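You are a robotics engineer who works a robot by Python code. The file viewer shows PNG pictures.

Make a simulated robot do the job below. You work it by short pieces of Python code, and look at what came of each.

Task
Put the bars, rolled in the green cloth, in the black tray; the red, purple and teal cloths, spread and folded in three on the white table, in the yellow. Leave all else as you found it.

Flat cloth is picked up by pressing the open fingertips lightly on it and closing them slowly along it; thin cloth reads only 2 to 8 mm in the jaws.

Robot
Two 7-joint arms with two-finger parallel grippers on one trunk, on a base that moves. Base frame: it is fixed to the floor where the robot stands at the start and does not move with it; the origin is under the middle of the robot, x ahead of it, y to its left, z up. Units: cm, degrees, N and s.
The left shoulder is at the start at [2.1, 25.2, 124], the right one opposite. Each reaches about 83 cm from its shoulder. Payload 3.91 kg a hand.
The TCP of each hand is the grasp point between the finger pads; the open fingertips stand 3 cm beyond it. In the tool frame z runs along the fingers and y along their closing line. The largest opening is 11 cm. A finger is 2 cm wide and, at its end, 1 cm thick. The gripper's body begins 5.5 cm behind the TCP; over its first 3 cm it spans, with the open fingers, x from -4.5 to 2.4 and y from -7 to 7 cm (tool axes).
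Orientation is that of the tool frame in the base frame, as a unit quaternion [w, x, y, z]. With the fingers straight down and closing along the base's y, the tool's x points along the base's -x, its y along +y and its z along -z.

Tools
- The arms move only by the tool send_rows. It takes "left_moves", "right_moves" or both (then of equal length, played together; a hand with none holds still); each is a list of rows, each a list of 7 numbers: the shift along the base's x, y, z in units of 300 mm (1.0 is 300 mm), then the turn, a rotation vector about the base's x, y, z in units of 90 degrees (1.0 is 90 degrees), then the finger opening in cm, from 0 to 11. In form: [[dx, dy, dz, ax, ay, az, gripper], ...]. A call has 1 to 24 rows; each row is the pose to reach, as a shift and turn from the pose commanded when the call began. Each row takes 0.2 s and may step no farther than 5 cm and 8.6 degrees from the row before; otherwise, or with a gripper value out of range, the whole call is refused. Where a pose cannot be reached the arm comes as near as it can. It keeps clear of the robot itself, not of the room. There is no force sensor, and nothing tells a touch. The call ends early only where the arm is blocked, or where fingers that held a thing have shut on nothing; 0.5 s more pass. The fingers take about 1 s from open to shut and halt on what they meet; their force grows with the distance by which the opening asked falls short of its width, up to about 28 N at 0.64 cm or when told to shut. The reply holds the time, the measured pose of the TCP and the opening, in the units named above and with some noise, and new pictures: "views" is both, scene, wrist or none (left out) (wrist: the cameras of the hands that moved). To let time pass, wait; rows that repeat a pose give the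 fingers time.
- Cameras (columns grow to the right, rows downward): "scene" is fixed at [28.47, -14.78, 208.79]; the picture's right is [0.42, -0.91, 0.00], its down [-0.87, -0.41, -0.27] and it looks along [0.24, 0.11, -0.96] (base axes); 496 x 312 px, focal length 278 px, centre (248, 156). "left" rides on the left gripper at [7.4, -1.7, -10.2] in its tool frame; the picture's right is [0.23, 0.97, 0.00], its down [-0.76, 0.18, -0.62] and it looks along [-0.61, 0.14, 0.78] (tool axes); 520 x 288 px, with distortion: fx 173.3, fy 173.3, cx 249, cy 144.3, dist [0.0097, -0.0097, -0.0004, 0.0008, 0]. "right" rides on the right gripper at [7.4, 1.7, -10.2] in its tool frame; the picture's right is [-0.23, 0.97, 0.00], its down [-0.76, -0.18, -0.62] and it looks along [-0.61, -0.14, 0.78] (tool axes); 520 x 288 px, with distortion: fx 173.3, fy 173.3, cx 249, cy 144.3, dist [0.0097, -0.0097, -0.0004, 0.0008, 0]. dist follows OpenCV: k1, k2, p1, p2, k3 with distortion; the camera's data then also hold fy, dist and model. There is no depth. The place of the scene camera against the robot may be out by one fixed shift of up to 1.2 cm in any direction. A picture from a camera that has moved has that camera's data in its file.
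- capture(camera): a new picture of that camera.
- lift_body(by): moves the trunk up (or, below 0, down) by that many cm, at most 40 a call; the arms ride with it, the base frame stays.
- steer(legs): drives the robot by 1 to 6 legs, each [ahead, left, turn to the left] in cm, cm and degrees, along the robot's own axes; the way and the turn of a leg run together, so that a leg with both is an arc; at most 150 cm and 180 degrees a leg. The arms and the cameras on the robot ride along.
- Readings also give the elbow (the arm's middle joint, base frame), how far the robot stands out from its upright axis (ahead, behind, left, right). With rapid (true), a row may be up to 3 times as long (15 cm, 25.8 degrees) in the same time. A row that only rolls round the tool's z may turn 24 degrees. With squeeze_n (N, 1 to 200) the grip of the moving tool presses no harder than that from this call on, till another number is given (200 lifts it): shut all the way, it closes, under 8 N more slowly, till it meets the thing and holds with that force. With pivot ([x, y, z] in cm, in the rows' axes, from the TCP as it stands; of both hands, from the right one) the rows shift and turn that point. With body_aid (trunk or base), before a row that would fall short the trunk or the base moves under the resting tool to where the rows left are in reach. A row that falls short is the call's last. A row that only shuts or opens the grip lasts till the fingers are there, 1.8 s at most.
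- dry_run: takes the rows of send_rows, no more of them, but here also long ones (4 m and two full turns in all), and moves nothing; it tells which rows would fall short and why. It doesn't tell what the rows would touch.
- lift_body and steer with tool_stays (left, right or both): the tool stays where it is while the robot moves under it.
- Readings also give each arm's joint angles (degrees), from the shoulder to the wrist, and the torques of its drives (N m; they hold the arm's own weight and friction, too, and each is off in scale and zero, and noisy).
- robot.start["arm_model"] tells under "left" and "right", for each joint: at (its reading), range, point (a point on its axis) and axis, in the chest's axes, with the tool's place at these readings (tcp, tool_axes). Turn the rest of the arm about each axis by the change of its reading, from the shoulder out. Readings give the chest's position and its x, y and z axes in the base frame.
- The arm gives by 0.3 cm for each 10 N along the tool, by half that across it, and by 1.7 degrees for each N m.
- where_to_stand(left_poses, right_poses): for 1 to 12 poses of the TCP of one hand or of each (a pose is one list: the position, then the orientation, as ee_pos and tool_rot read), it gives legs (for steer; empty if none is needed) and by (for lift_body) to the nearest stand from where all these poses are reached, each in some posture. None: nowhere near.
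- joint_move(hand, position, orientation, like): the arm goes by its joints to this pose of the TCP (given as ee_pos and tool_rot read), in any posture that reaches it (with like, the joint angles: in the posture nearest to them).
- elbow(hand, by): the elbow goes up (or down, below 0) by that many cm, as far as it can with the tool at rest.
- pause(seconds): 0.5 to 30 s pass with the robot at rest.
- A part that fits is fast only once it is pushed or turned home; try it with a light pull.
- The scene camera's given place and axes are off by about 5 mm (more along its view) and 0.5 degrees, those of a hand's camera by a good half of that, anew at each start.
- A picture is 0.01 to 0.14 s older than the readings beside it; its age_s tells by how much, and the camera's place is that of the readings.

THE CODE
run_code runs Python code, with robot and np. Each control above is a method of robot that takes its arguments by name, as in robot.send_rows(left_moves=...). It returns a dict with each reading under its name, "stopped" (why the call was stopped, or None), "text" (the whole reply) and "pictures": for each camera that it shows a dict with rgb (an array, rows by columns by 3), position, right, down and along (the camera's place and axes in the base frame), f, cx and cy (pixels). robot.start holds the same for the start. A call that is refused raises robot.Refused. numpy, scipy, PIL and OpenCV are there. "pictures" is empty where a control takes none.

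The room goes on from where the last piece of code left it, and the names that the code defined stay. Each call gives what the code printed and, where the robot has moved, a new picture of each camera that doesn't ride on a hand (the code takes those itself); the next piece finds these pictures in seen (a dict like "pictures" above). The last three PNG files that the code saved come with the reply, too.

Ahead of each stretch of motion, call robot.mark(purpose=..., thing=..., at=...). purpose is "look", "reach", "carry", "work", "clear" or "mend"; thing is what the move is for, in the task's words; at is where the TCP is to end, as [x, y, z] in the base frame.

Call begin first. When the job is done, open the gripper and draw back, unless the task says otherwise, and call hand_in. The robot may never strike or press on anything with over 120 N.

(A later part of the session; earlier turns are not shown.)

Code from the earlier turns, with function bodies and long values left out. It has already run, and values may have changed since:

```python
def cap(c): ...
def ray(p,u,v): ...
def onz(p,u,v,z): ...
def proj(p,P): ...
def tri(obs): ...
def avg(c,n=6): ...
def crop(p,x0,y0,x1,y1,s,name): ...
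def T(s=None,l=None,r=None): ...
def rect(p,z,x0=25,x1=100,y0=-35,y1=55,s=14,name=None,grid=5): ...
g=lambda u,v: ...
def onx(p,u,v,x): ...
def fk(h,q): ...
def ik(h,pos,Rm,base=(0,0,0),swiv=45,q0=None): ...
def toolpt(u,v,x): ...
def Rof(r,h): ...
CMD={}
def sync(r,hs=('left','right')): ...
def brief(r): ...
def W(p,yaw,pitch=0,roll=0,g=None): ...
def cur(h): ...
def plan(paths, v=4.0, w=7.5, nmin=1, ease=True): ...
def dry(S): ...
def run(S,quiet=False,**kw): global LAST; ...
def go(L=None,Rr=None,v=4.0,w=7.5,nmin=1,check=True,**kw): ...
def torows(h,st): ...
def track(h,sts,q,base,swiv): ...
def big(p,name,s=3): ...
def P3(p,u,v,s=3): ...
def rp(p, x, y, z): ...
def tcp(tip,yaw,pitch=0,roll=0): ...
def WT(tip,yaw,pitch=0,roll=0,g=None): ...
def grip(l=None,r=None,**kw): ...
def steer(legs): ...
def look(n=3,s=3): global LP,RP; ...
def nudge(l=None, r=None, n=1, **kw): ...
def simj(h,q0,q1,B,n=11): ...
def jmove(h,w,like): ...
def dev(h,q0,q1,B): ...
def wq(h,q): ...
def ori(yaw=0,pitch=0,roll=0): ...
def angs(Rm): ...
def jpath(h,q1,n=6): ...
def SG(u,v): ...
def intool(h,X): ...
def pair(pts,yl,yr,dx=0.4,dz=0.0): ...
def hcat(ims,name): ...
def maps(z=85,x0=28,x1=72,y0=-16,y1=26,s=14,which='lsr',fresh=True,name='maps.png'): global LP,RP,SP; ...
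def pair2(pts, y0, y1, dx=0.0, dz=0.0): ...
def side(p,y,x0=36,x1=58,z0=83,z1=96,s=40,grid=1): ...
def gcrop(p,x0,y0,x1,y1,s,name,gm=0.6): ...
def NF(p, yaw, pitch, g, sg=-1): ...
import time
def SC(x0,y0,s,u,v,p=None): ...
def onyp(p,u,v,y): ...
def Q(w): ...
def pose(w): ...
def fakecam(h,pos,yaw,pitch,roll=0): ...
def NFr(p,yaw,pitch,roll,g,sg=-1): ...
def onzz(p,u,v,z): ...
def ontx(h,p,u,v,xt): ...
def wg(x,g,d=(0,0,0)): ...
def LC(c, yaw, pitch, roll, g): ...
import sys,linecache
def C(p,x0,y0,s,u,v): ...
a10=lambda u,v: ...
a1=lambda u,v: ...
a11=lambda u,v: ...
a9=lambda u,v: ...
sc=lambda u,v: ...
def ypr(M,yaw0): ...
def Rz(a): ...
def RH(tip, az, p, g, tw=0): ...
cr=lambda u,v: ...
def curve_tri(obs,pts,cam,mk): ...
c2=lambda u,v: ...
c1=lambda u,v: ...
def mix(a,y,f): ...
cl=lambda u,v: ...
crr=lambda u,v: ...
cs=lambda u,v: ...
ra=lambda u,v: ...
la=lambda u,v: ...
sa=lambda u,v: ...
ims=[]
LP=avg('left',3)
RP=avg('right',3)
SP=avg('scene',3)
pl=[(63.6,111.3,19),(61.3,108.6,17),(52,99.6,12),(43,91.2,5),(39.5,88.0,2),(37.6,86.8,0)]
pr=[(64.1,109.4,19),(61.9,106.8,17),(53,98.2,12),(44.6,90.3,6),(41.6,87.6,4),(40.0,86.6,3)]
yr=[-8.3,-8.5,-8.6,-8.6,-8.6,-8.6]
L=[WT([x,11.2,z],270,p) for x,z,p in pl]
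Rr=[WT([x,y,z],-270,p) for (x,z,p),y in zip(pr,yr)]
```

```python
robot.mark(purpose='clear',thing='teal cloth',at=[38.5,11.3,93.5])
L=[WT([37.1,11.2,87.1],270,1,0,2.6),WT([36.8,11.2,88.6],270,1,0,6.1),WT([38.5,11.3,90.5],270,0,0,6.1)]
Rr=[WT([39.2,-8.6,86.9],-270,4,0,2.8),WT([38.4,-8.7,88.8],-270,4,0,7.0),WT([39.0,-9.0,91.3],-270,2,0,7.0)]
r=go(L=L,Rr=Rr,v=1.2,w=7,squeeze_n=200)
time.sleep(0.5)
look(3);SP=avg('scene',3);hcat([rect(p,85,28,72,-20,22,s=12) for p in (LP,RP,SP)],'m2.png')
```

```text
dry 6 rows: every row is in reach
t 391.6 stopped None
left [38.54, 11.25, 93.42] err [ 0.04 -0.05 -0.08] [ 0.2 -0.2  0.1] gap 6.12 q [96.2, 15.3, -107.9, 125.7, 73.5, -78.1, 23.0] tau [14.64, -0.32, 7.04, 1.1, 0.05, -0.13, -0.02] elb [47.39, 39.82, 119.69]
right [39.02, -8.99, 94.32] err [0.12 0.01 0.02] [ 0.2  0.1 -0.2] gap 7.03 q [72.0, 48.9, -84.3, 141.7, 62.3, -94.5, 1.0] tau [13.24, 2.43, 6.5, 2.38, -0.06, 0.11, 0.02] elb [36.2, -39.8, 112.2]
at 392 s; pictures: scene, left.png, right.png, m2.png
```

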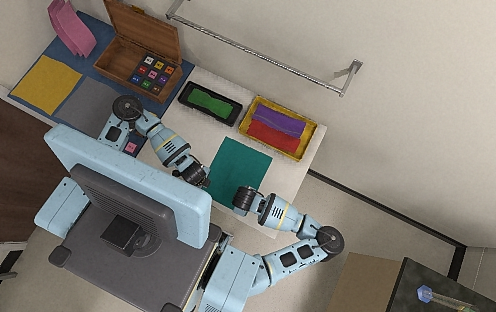

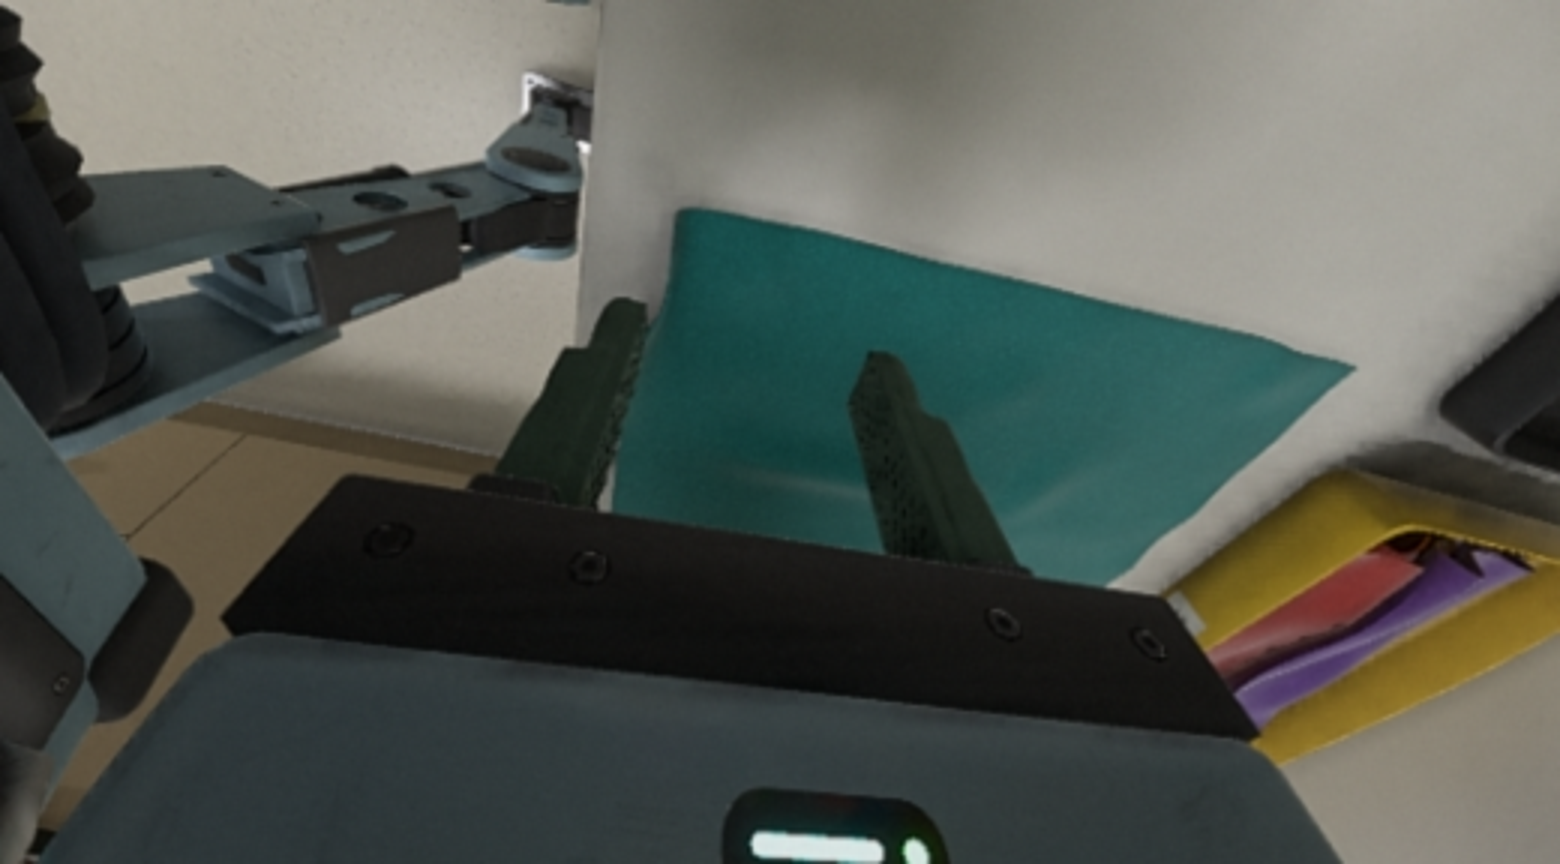

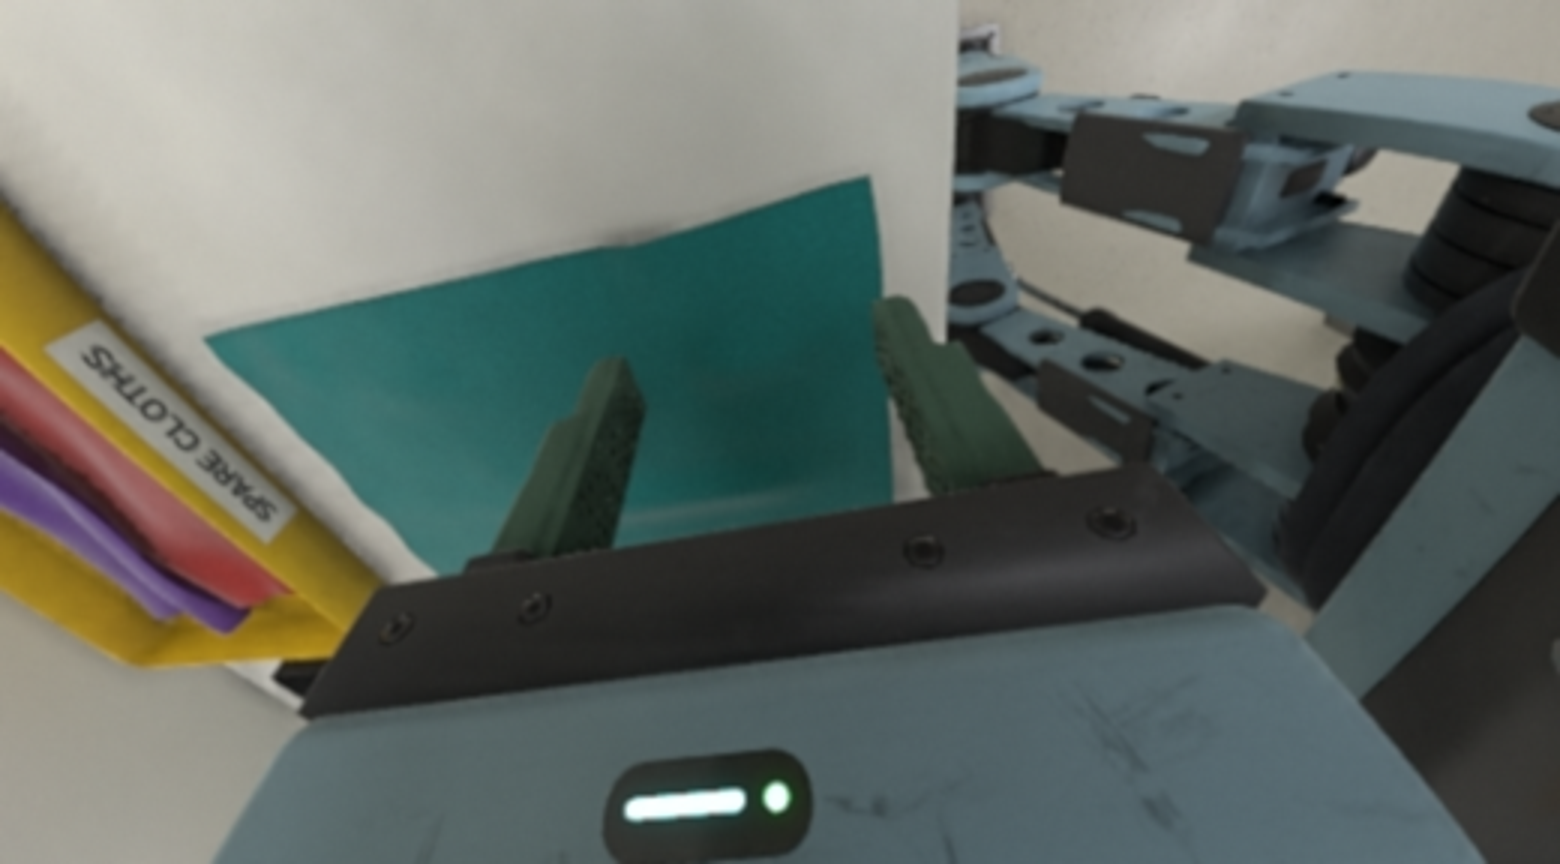

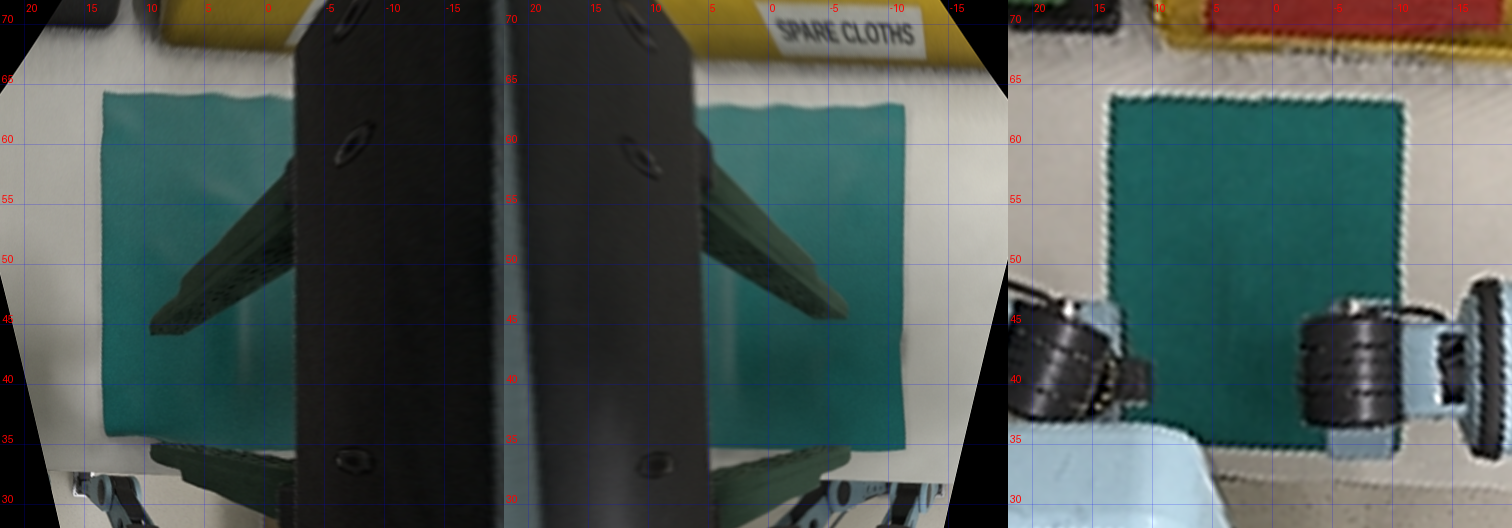

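```python
gcrop(LP,200,55,280,125,10,'b.png',0.55)
robot.mark(purpose="reach",thing="teal cloth",at=[54.1,11.65,87.85])
L=[WT([47,11.55,89.5],270,0,0,6.1),WT([53.4,11.65,86.6],270,0,0,6.1),WT([54.1,11.65,84.85],270,0,0,6.1)]
Rr=[WT([47,-9.45,89.6],-270,0,0,6.3),WT([53.1,-9.55,86.4],-270,0,0,6.1),WT([53.8,-9.55,84.68],-270,0,0,6.1)]
r=go(L=L,Rr=Rr,v=[3,2.5,0.8])
LP=avg('left',3);RP=avg('right',3)
hcat([rect(LP,85.0,42,68,-2,18,s=26),rect(RP,84.85,42,68,-16,4,s=26)],'m2.png')
```

```text
dry 9 rows: every row is in reach
t 393.8 stopped None
left [54.17, 11.59, 87.98] err [ 0.07 -0.06  0.13] [0.2 0.1 0.2] gap 6.12 q [92.3, 14.9, -107.6, 93.2, 78.9, -71.0, -8.5] tau [16.5, -0.27, 6.53, 0.53, 0.01, 0.0, -0.03] elb [47.09, 39.6, 117.61]
right [53.87, -9.5, 87.85] err [0.07 0.05 0.17] [-0.1  0.1 -0. ] gap 6.09 q [73.4, 40.8, -84.0, 106.4, 65.6, -83.9, -23.9] tau [16.45, 1.5, 7.33, 1.98, 0.11, 0.14, -0.03] elb [39.09, -36.1, 111.39]
at 394 s; pictures: scene, b.png, m2.png
```

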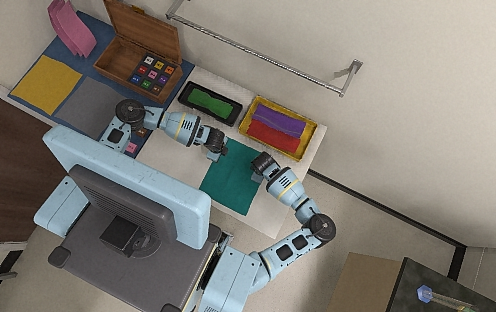

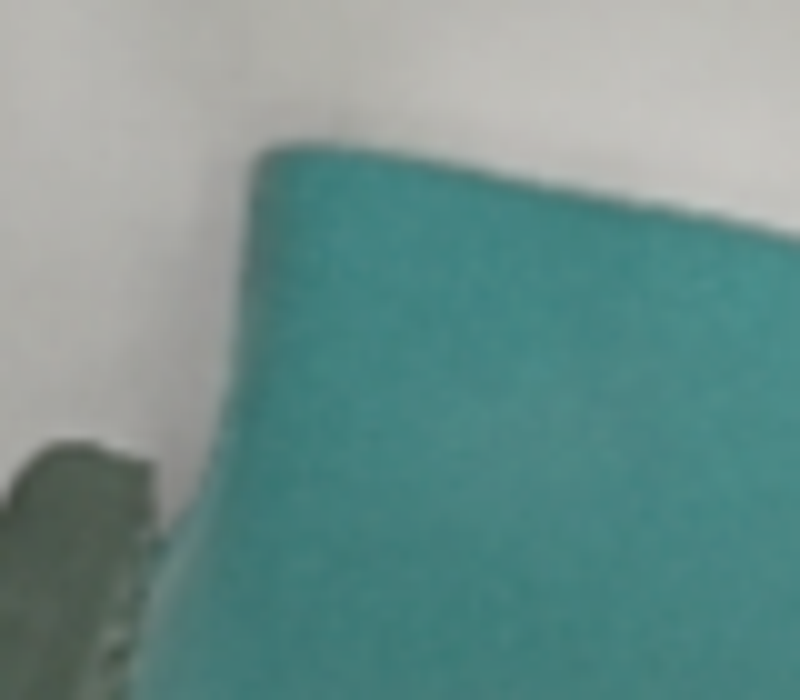

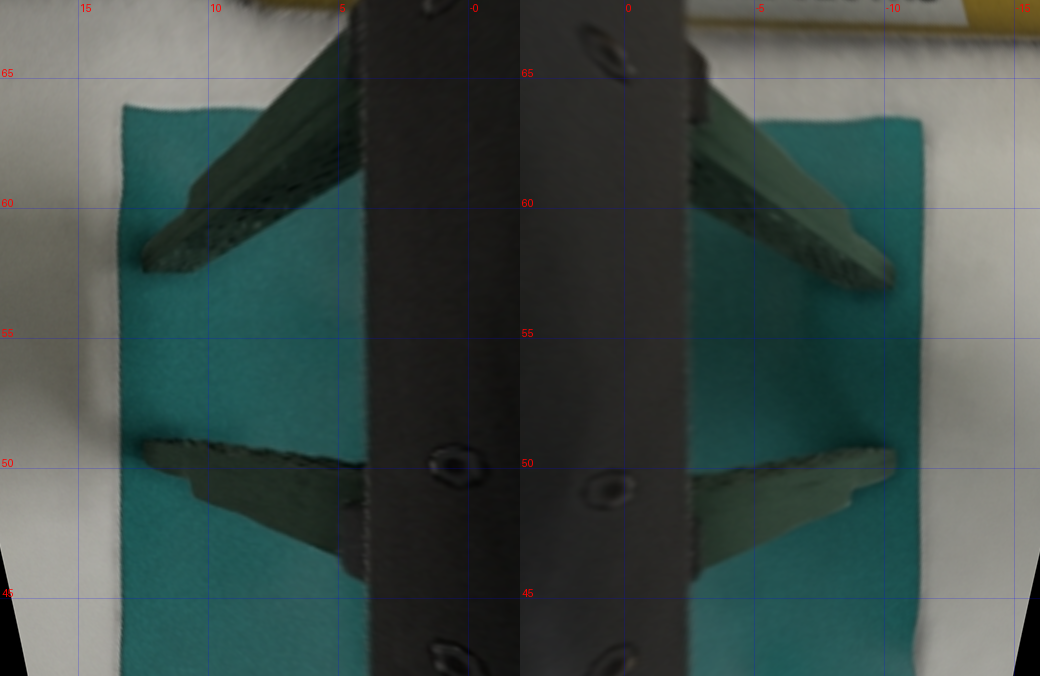

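```python
r=nudge(l=(-1.4,0,0.05,0),r=(-1.4,0,0.05,0),n=11)
look(3)
```

```text
t 396.3 stopped None
left [52.92, 11.56, 88.0] err [ 0.22 -0.09  0.1 ] [ 0.1 -0.2 -0.2] gap 0.73 q [92.3, 15.5, -107.9, 96.4, 77.3, -71.1, -5.8] tau [16.15, -0.45, 6.28, 1.01, 0.21, -0.18, 0.05] elb [47.0, 39.89, 117.59]
right [52.54, -9.5, 87.86] err [0.14 0.05 0.13] [ 0.1 -0.2 -0.2] gap 0.98 q [72.6, 42.1, -84.1, 109.7, 64.6, -84.0, -21.9] tau [16.18, 3.39, 7.38, 2.26, -0.11, 0.08, -0.04] elb [38.6, -36.71, 111.19]
at 396 s; pictures: scene, left.png, right.png
```

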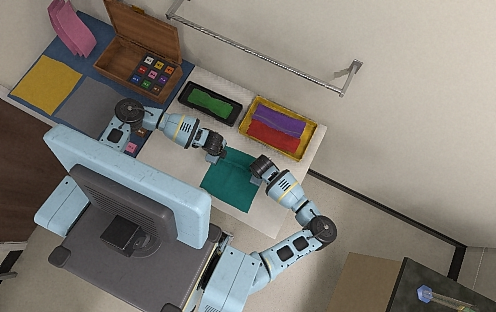

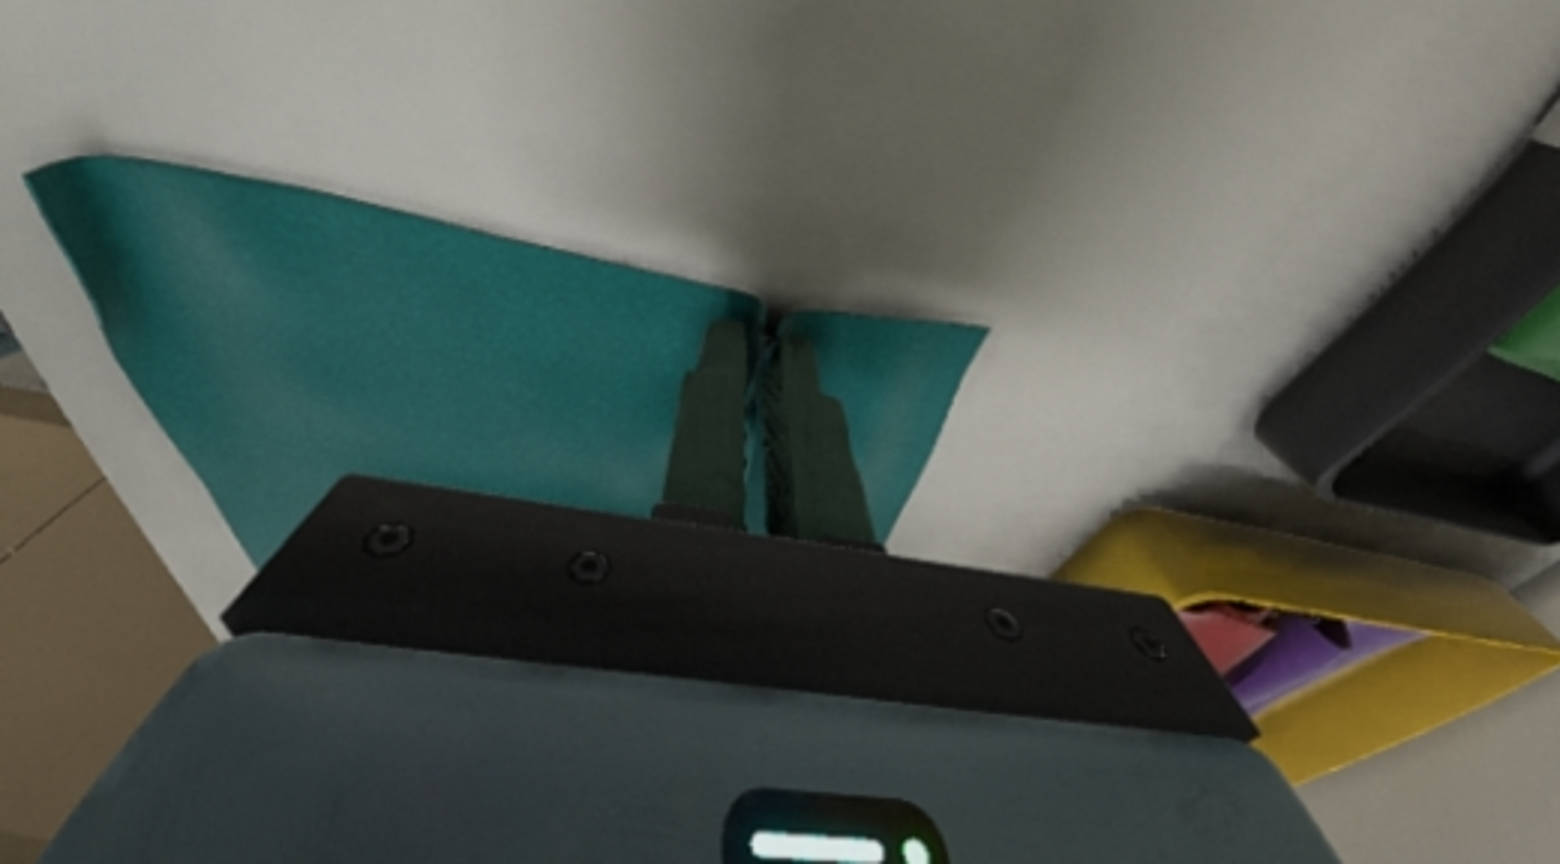

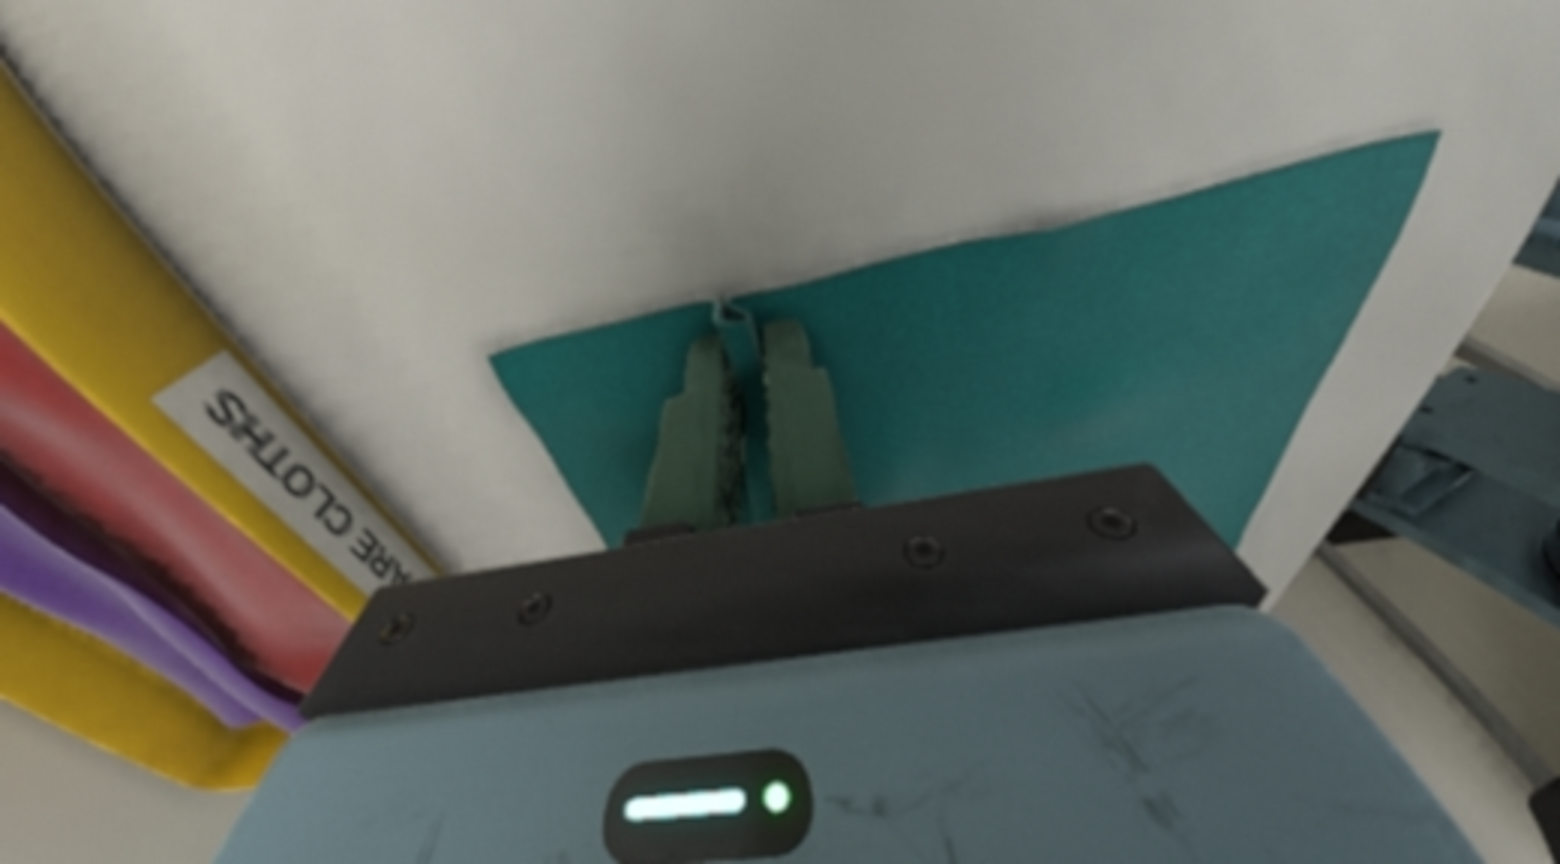

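```python
LP=avg('left',6);RP=avg('right',6)
hcat([gcrop(LP,225,85,290,145,12,None,0.5),gcrop(RP,215,85,280,145,12,None,0.5)],'c.png')
print([onzz(p,u,v,z) for p,u,v,z in((LP,25,176,86),(LP,100,155,85),(LP,990,326,85),(RP,1441,130,84.85),(RP,489,356,84.85))])
```

```text
[array([36.2, 12.9, 86. ]), array([37.1, 13.3, 85. ]), array([59.3, 13.9, 85. ]), array([ 36.1, -11.7,  84.8]), array([ 59.9, -11.3,  84.8])]
at 396 s; pictures: c.png
```

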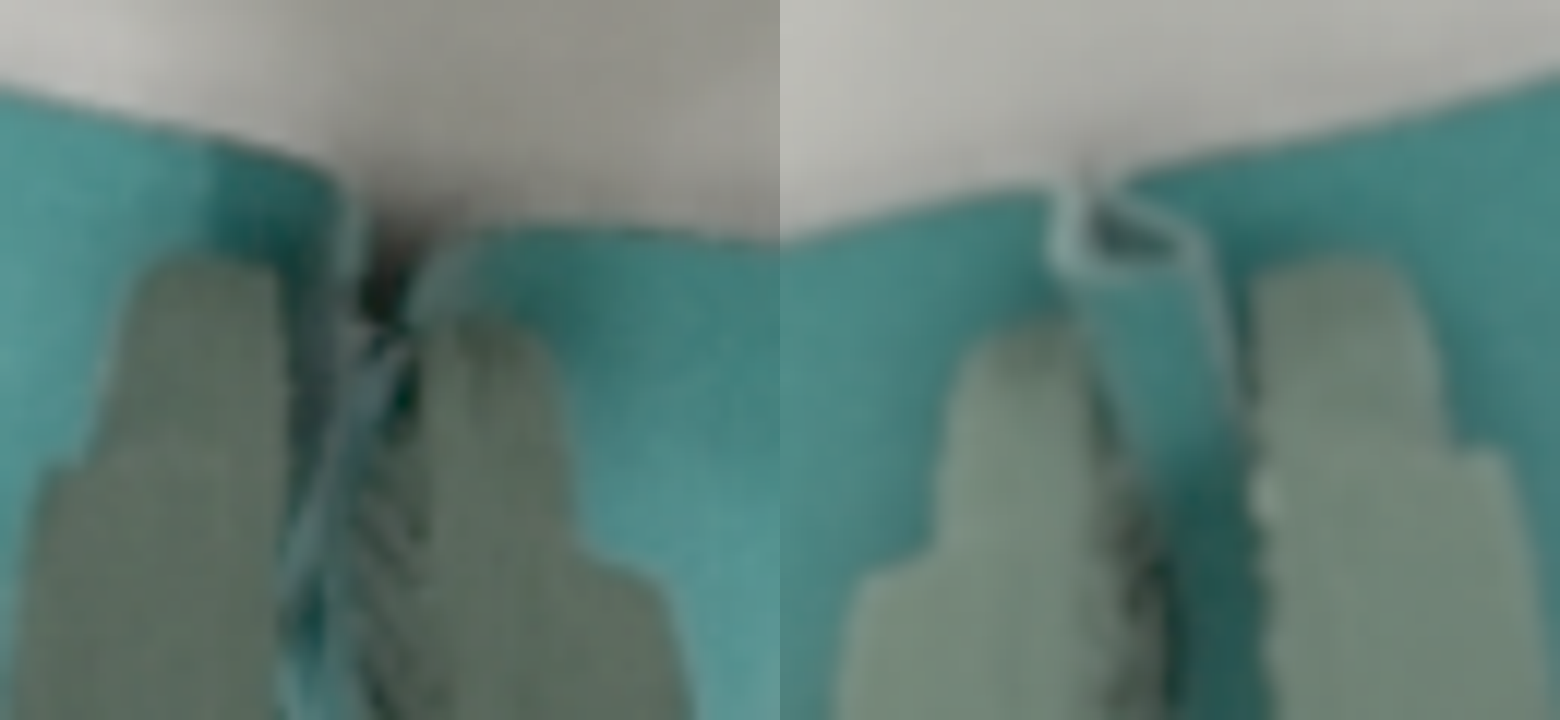

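```python
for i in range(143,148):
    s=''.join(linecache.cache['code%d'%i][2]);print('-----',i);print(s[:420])
robot.mark(purpose="work",thing="teal cloth",at=[60.5,11.8,108.3])
L,Rr=pair2([(52.8,89,0),(55.5,98,0),(59.5,104.3,0),(60.8,105.0,0)],(11.65,-9.55),(11.85,-9.75),dx=(-0.2,0.3),dz=-0.6)
r=go(L=L,Rr=Rr,v=[1.5,2.5,2.0,1.0])
time.sleep(0.8);LP=cap('left');RP=cap('right');SP=cap('scene')
hcat([gcrop(LP,190,30,310,160,6,None),gcrop(RP,190,30,310,160,6,None)],'c.png');gcrop(SP,195,105,295,190,10,'s.png',0.8)
```

```text
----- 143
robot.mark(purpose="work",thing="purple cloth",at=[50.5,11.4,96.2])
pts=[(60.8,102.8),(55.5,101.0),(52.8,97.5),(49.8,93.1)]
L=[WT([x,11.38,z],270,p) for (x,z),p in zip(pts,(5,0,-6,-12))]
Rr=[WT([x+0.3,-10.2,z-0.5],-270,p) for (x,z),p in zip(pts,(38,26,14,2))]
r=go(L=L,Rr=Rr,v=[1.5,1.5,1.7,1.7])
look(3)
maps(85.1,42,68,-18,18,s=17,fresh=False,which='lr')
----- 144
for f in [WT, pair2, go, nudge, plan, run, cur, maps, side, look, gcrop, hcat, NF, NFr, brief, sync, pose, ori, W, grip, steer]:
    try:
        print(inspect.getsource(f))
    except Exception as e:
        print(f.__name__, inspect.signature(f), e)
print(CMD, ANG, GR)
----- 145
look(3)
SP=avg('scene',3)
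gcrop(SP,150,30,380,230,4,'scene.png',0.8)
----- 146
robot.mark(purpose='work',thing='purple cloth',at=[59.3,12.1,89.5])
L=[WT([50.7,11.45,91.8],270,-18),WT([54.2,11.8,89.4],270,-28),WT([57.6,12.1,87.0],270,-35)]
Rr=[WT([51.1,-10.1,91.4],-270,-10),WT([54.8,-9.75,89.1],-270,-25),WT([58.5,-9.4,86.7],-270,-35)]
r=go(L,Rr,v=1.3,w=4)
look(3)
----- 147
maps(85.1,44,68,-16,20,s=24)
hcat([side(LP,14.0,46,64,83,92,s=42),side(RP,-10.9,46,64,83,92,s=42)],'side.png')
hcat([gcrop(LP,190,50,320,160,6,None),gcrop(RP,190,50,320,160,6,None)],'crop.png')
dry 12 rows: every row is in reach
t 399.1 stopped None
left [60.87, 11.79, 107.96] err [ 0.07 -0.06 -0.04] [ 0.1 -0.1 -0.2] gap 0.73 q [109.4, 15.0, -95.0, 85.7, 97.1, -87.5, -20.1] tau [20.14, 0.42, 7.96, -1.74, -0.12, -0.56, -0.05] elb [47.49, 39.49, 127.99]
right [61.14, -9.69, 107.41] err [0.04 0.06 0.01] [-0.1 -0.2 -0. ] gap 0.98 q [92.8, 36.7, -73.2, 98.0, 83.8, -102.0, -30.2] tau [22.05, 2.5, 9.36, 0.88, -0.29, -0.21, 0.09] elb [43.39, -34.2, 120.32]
at 401 s; pictures: scene, c.png, s.png
```

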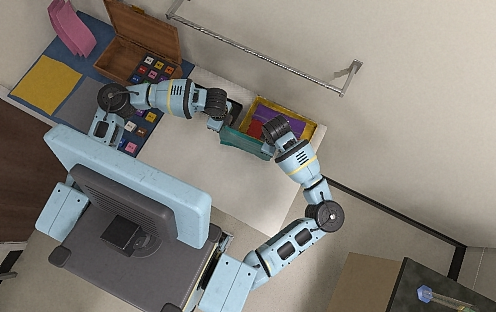

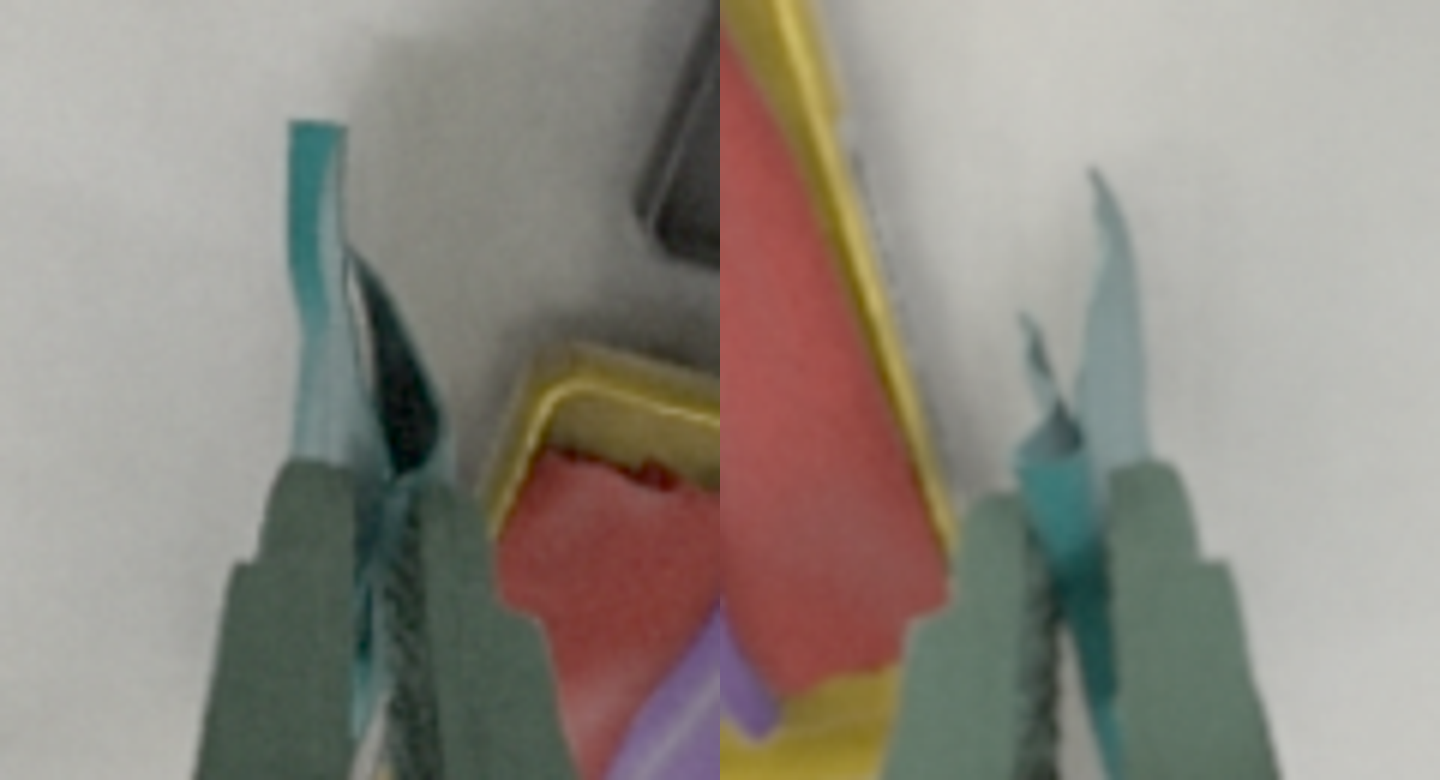

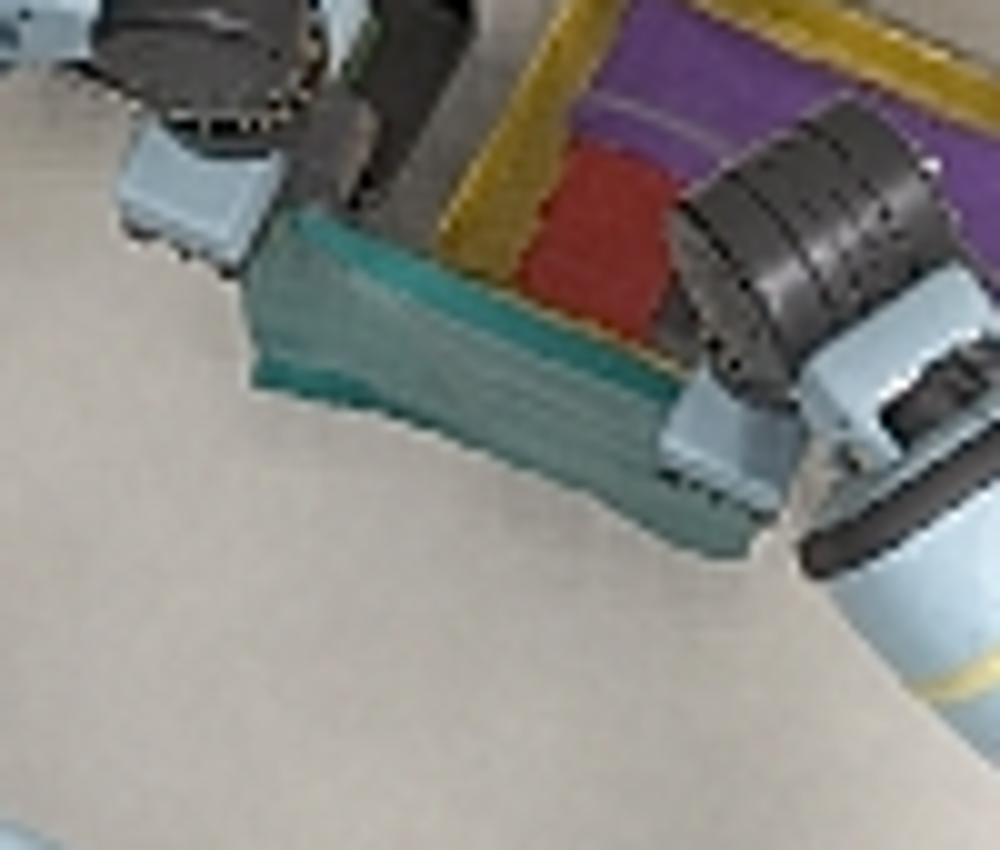

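```python
robot.mark(purpose="work",thing="teal cloth",at=[48.8,11.8,96.1])
L,Rr=pair2([(60.0,102.6,0),(57.5,100.4,-1),(52.8,98.3,-4),(49.3,96.6,-8),(48.2,93.1,-14)],(11.85,-9.75),(11.8,-9.7),dx=0.3,dz=-0.8)
r=go(L=L,Rr=Rr,v=[1.2,1.4,1.7,1.6,1.5])
look(3)
hcat([rect(LP,85.0,42,64,-2,18,s=26),rect(RP,84.85,42,64,-16,4,s=26)],'m2.png')
```

```text
dry 13 rows: every row is in reach
t 403.8 stopped None
left [49.07, 11.74, 95.98] err [ 0.14 -0.06 -0.03] [ 0.2  0.1 -0. ] gap 0.73 q [97.8, 17.8, -101.2, 100.4, 97.6, -80.5, -9.2] tau [17.97, -0.73, 7.9, -0.01, 0.27, -0.32, 0.01] elb [47.3, 41.21, 120.91]
right [49.29, -9.64, 95.22] err [0.06 0.06 0.01] [-0.2 -0.1  0. ] gap 0.98 q [78.4, 42.6, -79.2, 112.2, 84.7, -96.7, -21.2] tau [17.48, 2.9, 8.54, 1.58, 0.08, 0.01, -0.02] elb [39.69, -36.97, 113.9]
at 404 s; pictures: scene, left.png, right.png, m2.png
```

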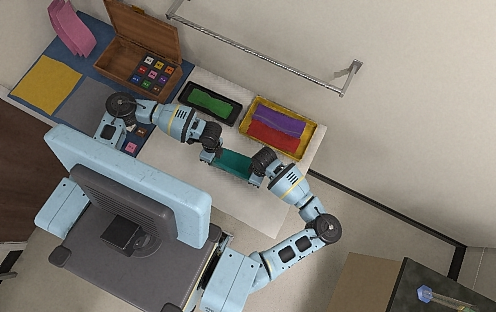

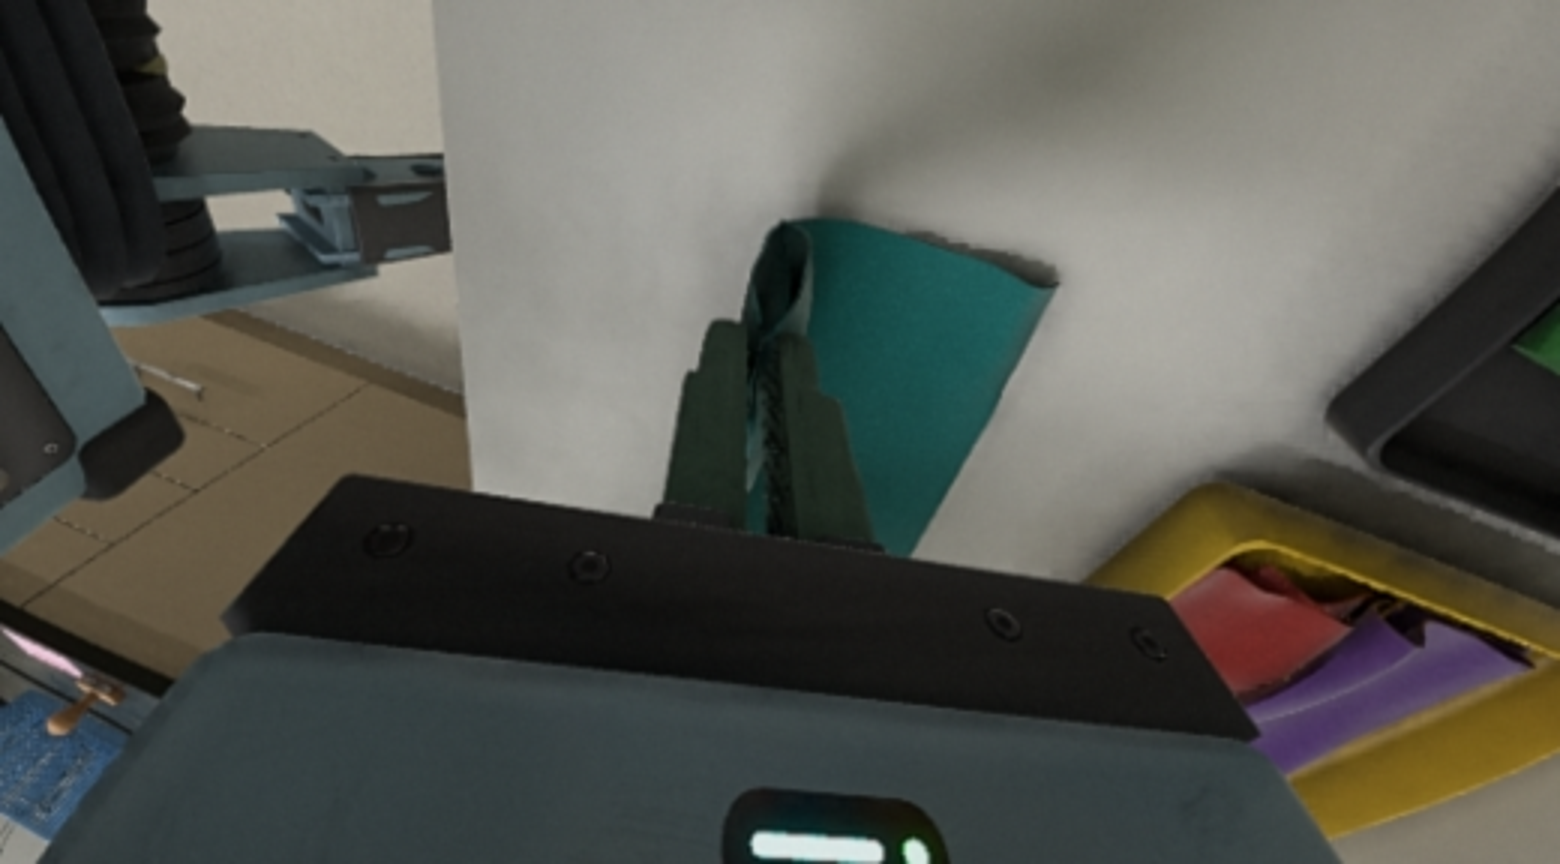

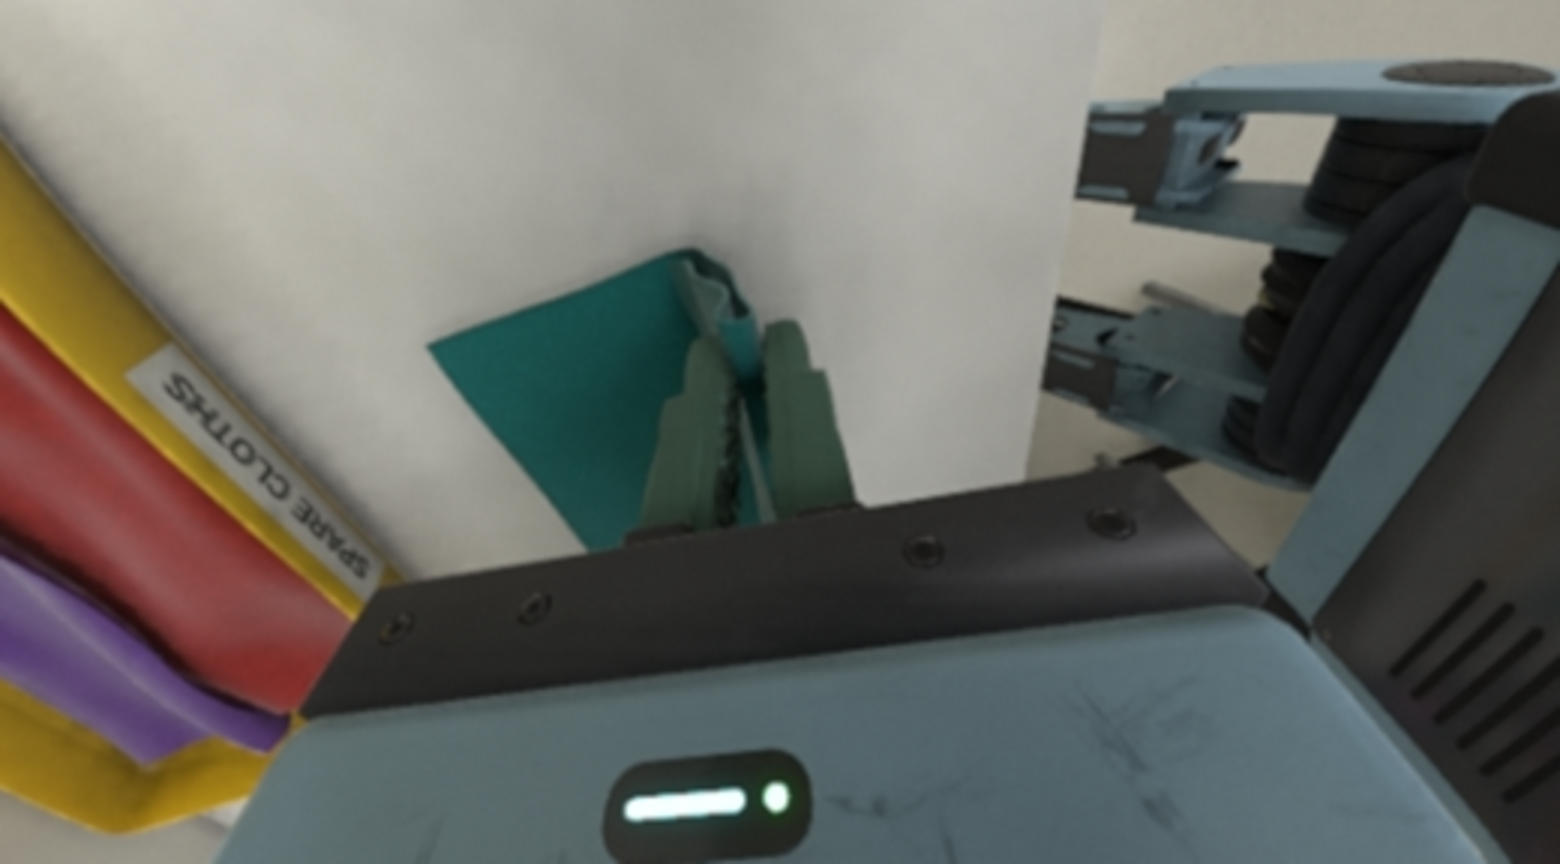

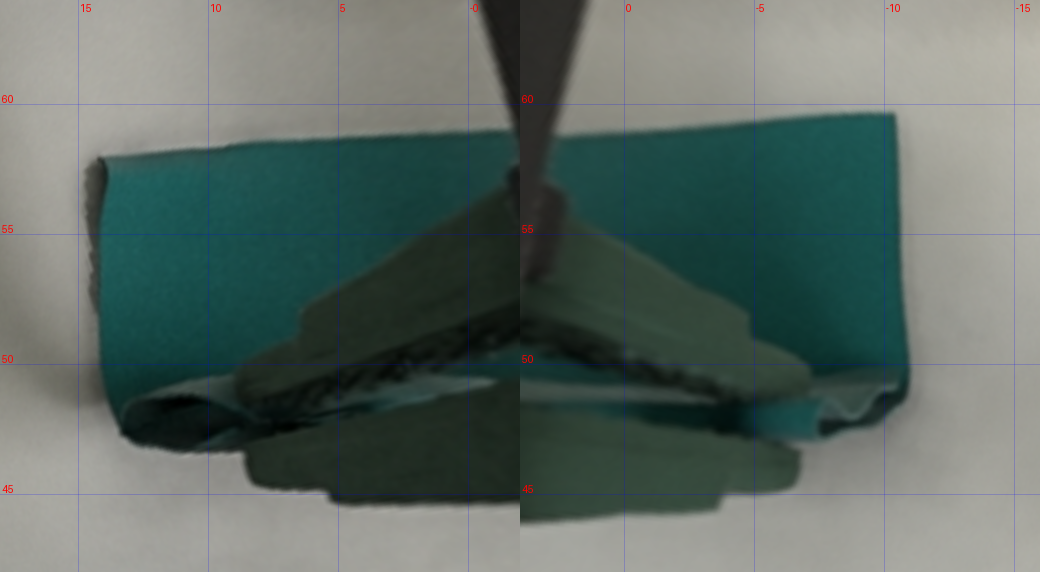

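```python
robot.mark(purpose='work',thing='teal cloth',at=[56.6,12.3,89.5])
L=[WT([48.7,11.85,91.5],270,-20),WT([51.8,12.1,89.2],270,-29),WT([54.9,12.35,87.0],270,-35)]
Rr=[WT([49.5,-9.6,91.2],-270,-20),WT([53.0,-9.35,88.9],-270,-29),WT([56.4,-9.1,86.7],-270,-35)]
r=go(L,Rr,v=1.25,w=4)
look(3)
hcat([side(LP,14.0,44,62,83,92,s=42),side(RP,-10.8,44,62,83,92,s=42)],'side.png')
```

```text
dry 9 rows: every row is in reach
t 406.3 stopped None
left [56.68, 12.33, 89.43] err [ 0.06 -0.02 -0.03] [ 0.2 -0.   0.2] gap 0.7 q [86.5, 4.0, -99.1, 53.0, 109.7, -95.7, -41.6] tau [20.31, -0.92, 5.51, -0.18, 0.29, -0.84, -0.03] elb [46.9, 33.2, 114.51]
right [58.13, -9.07, 89.15] err [ 0.01  0.03 -0.01] [-0.1 -0.4 -0.1] gap 1.01 q [78.0, 22.5, -81.0, 63.2, 93.0, -105.7, -47.8] tau [23.59, 2.57, 7.72, 1.75, 0.08, -0.39, 0.13] elb [44.51, -26.59, 111.39]
at 406 s; pictures: scene, left.png, right.png, side.png
```

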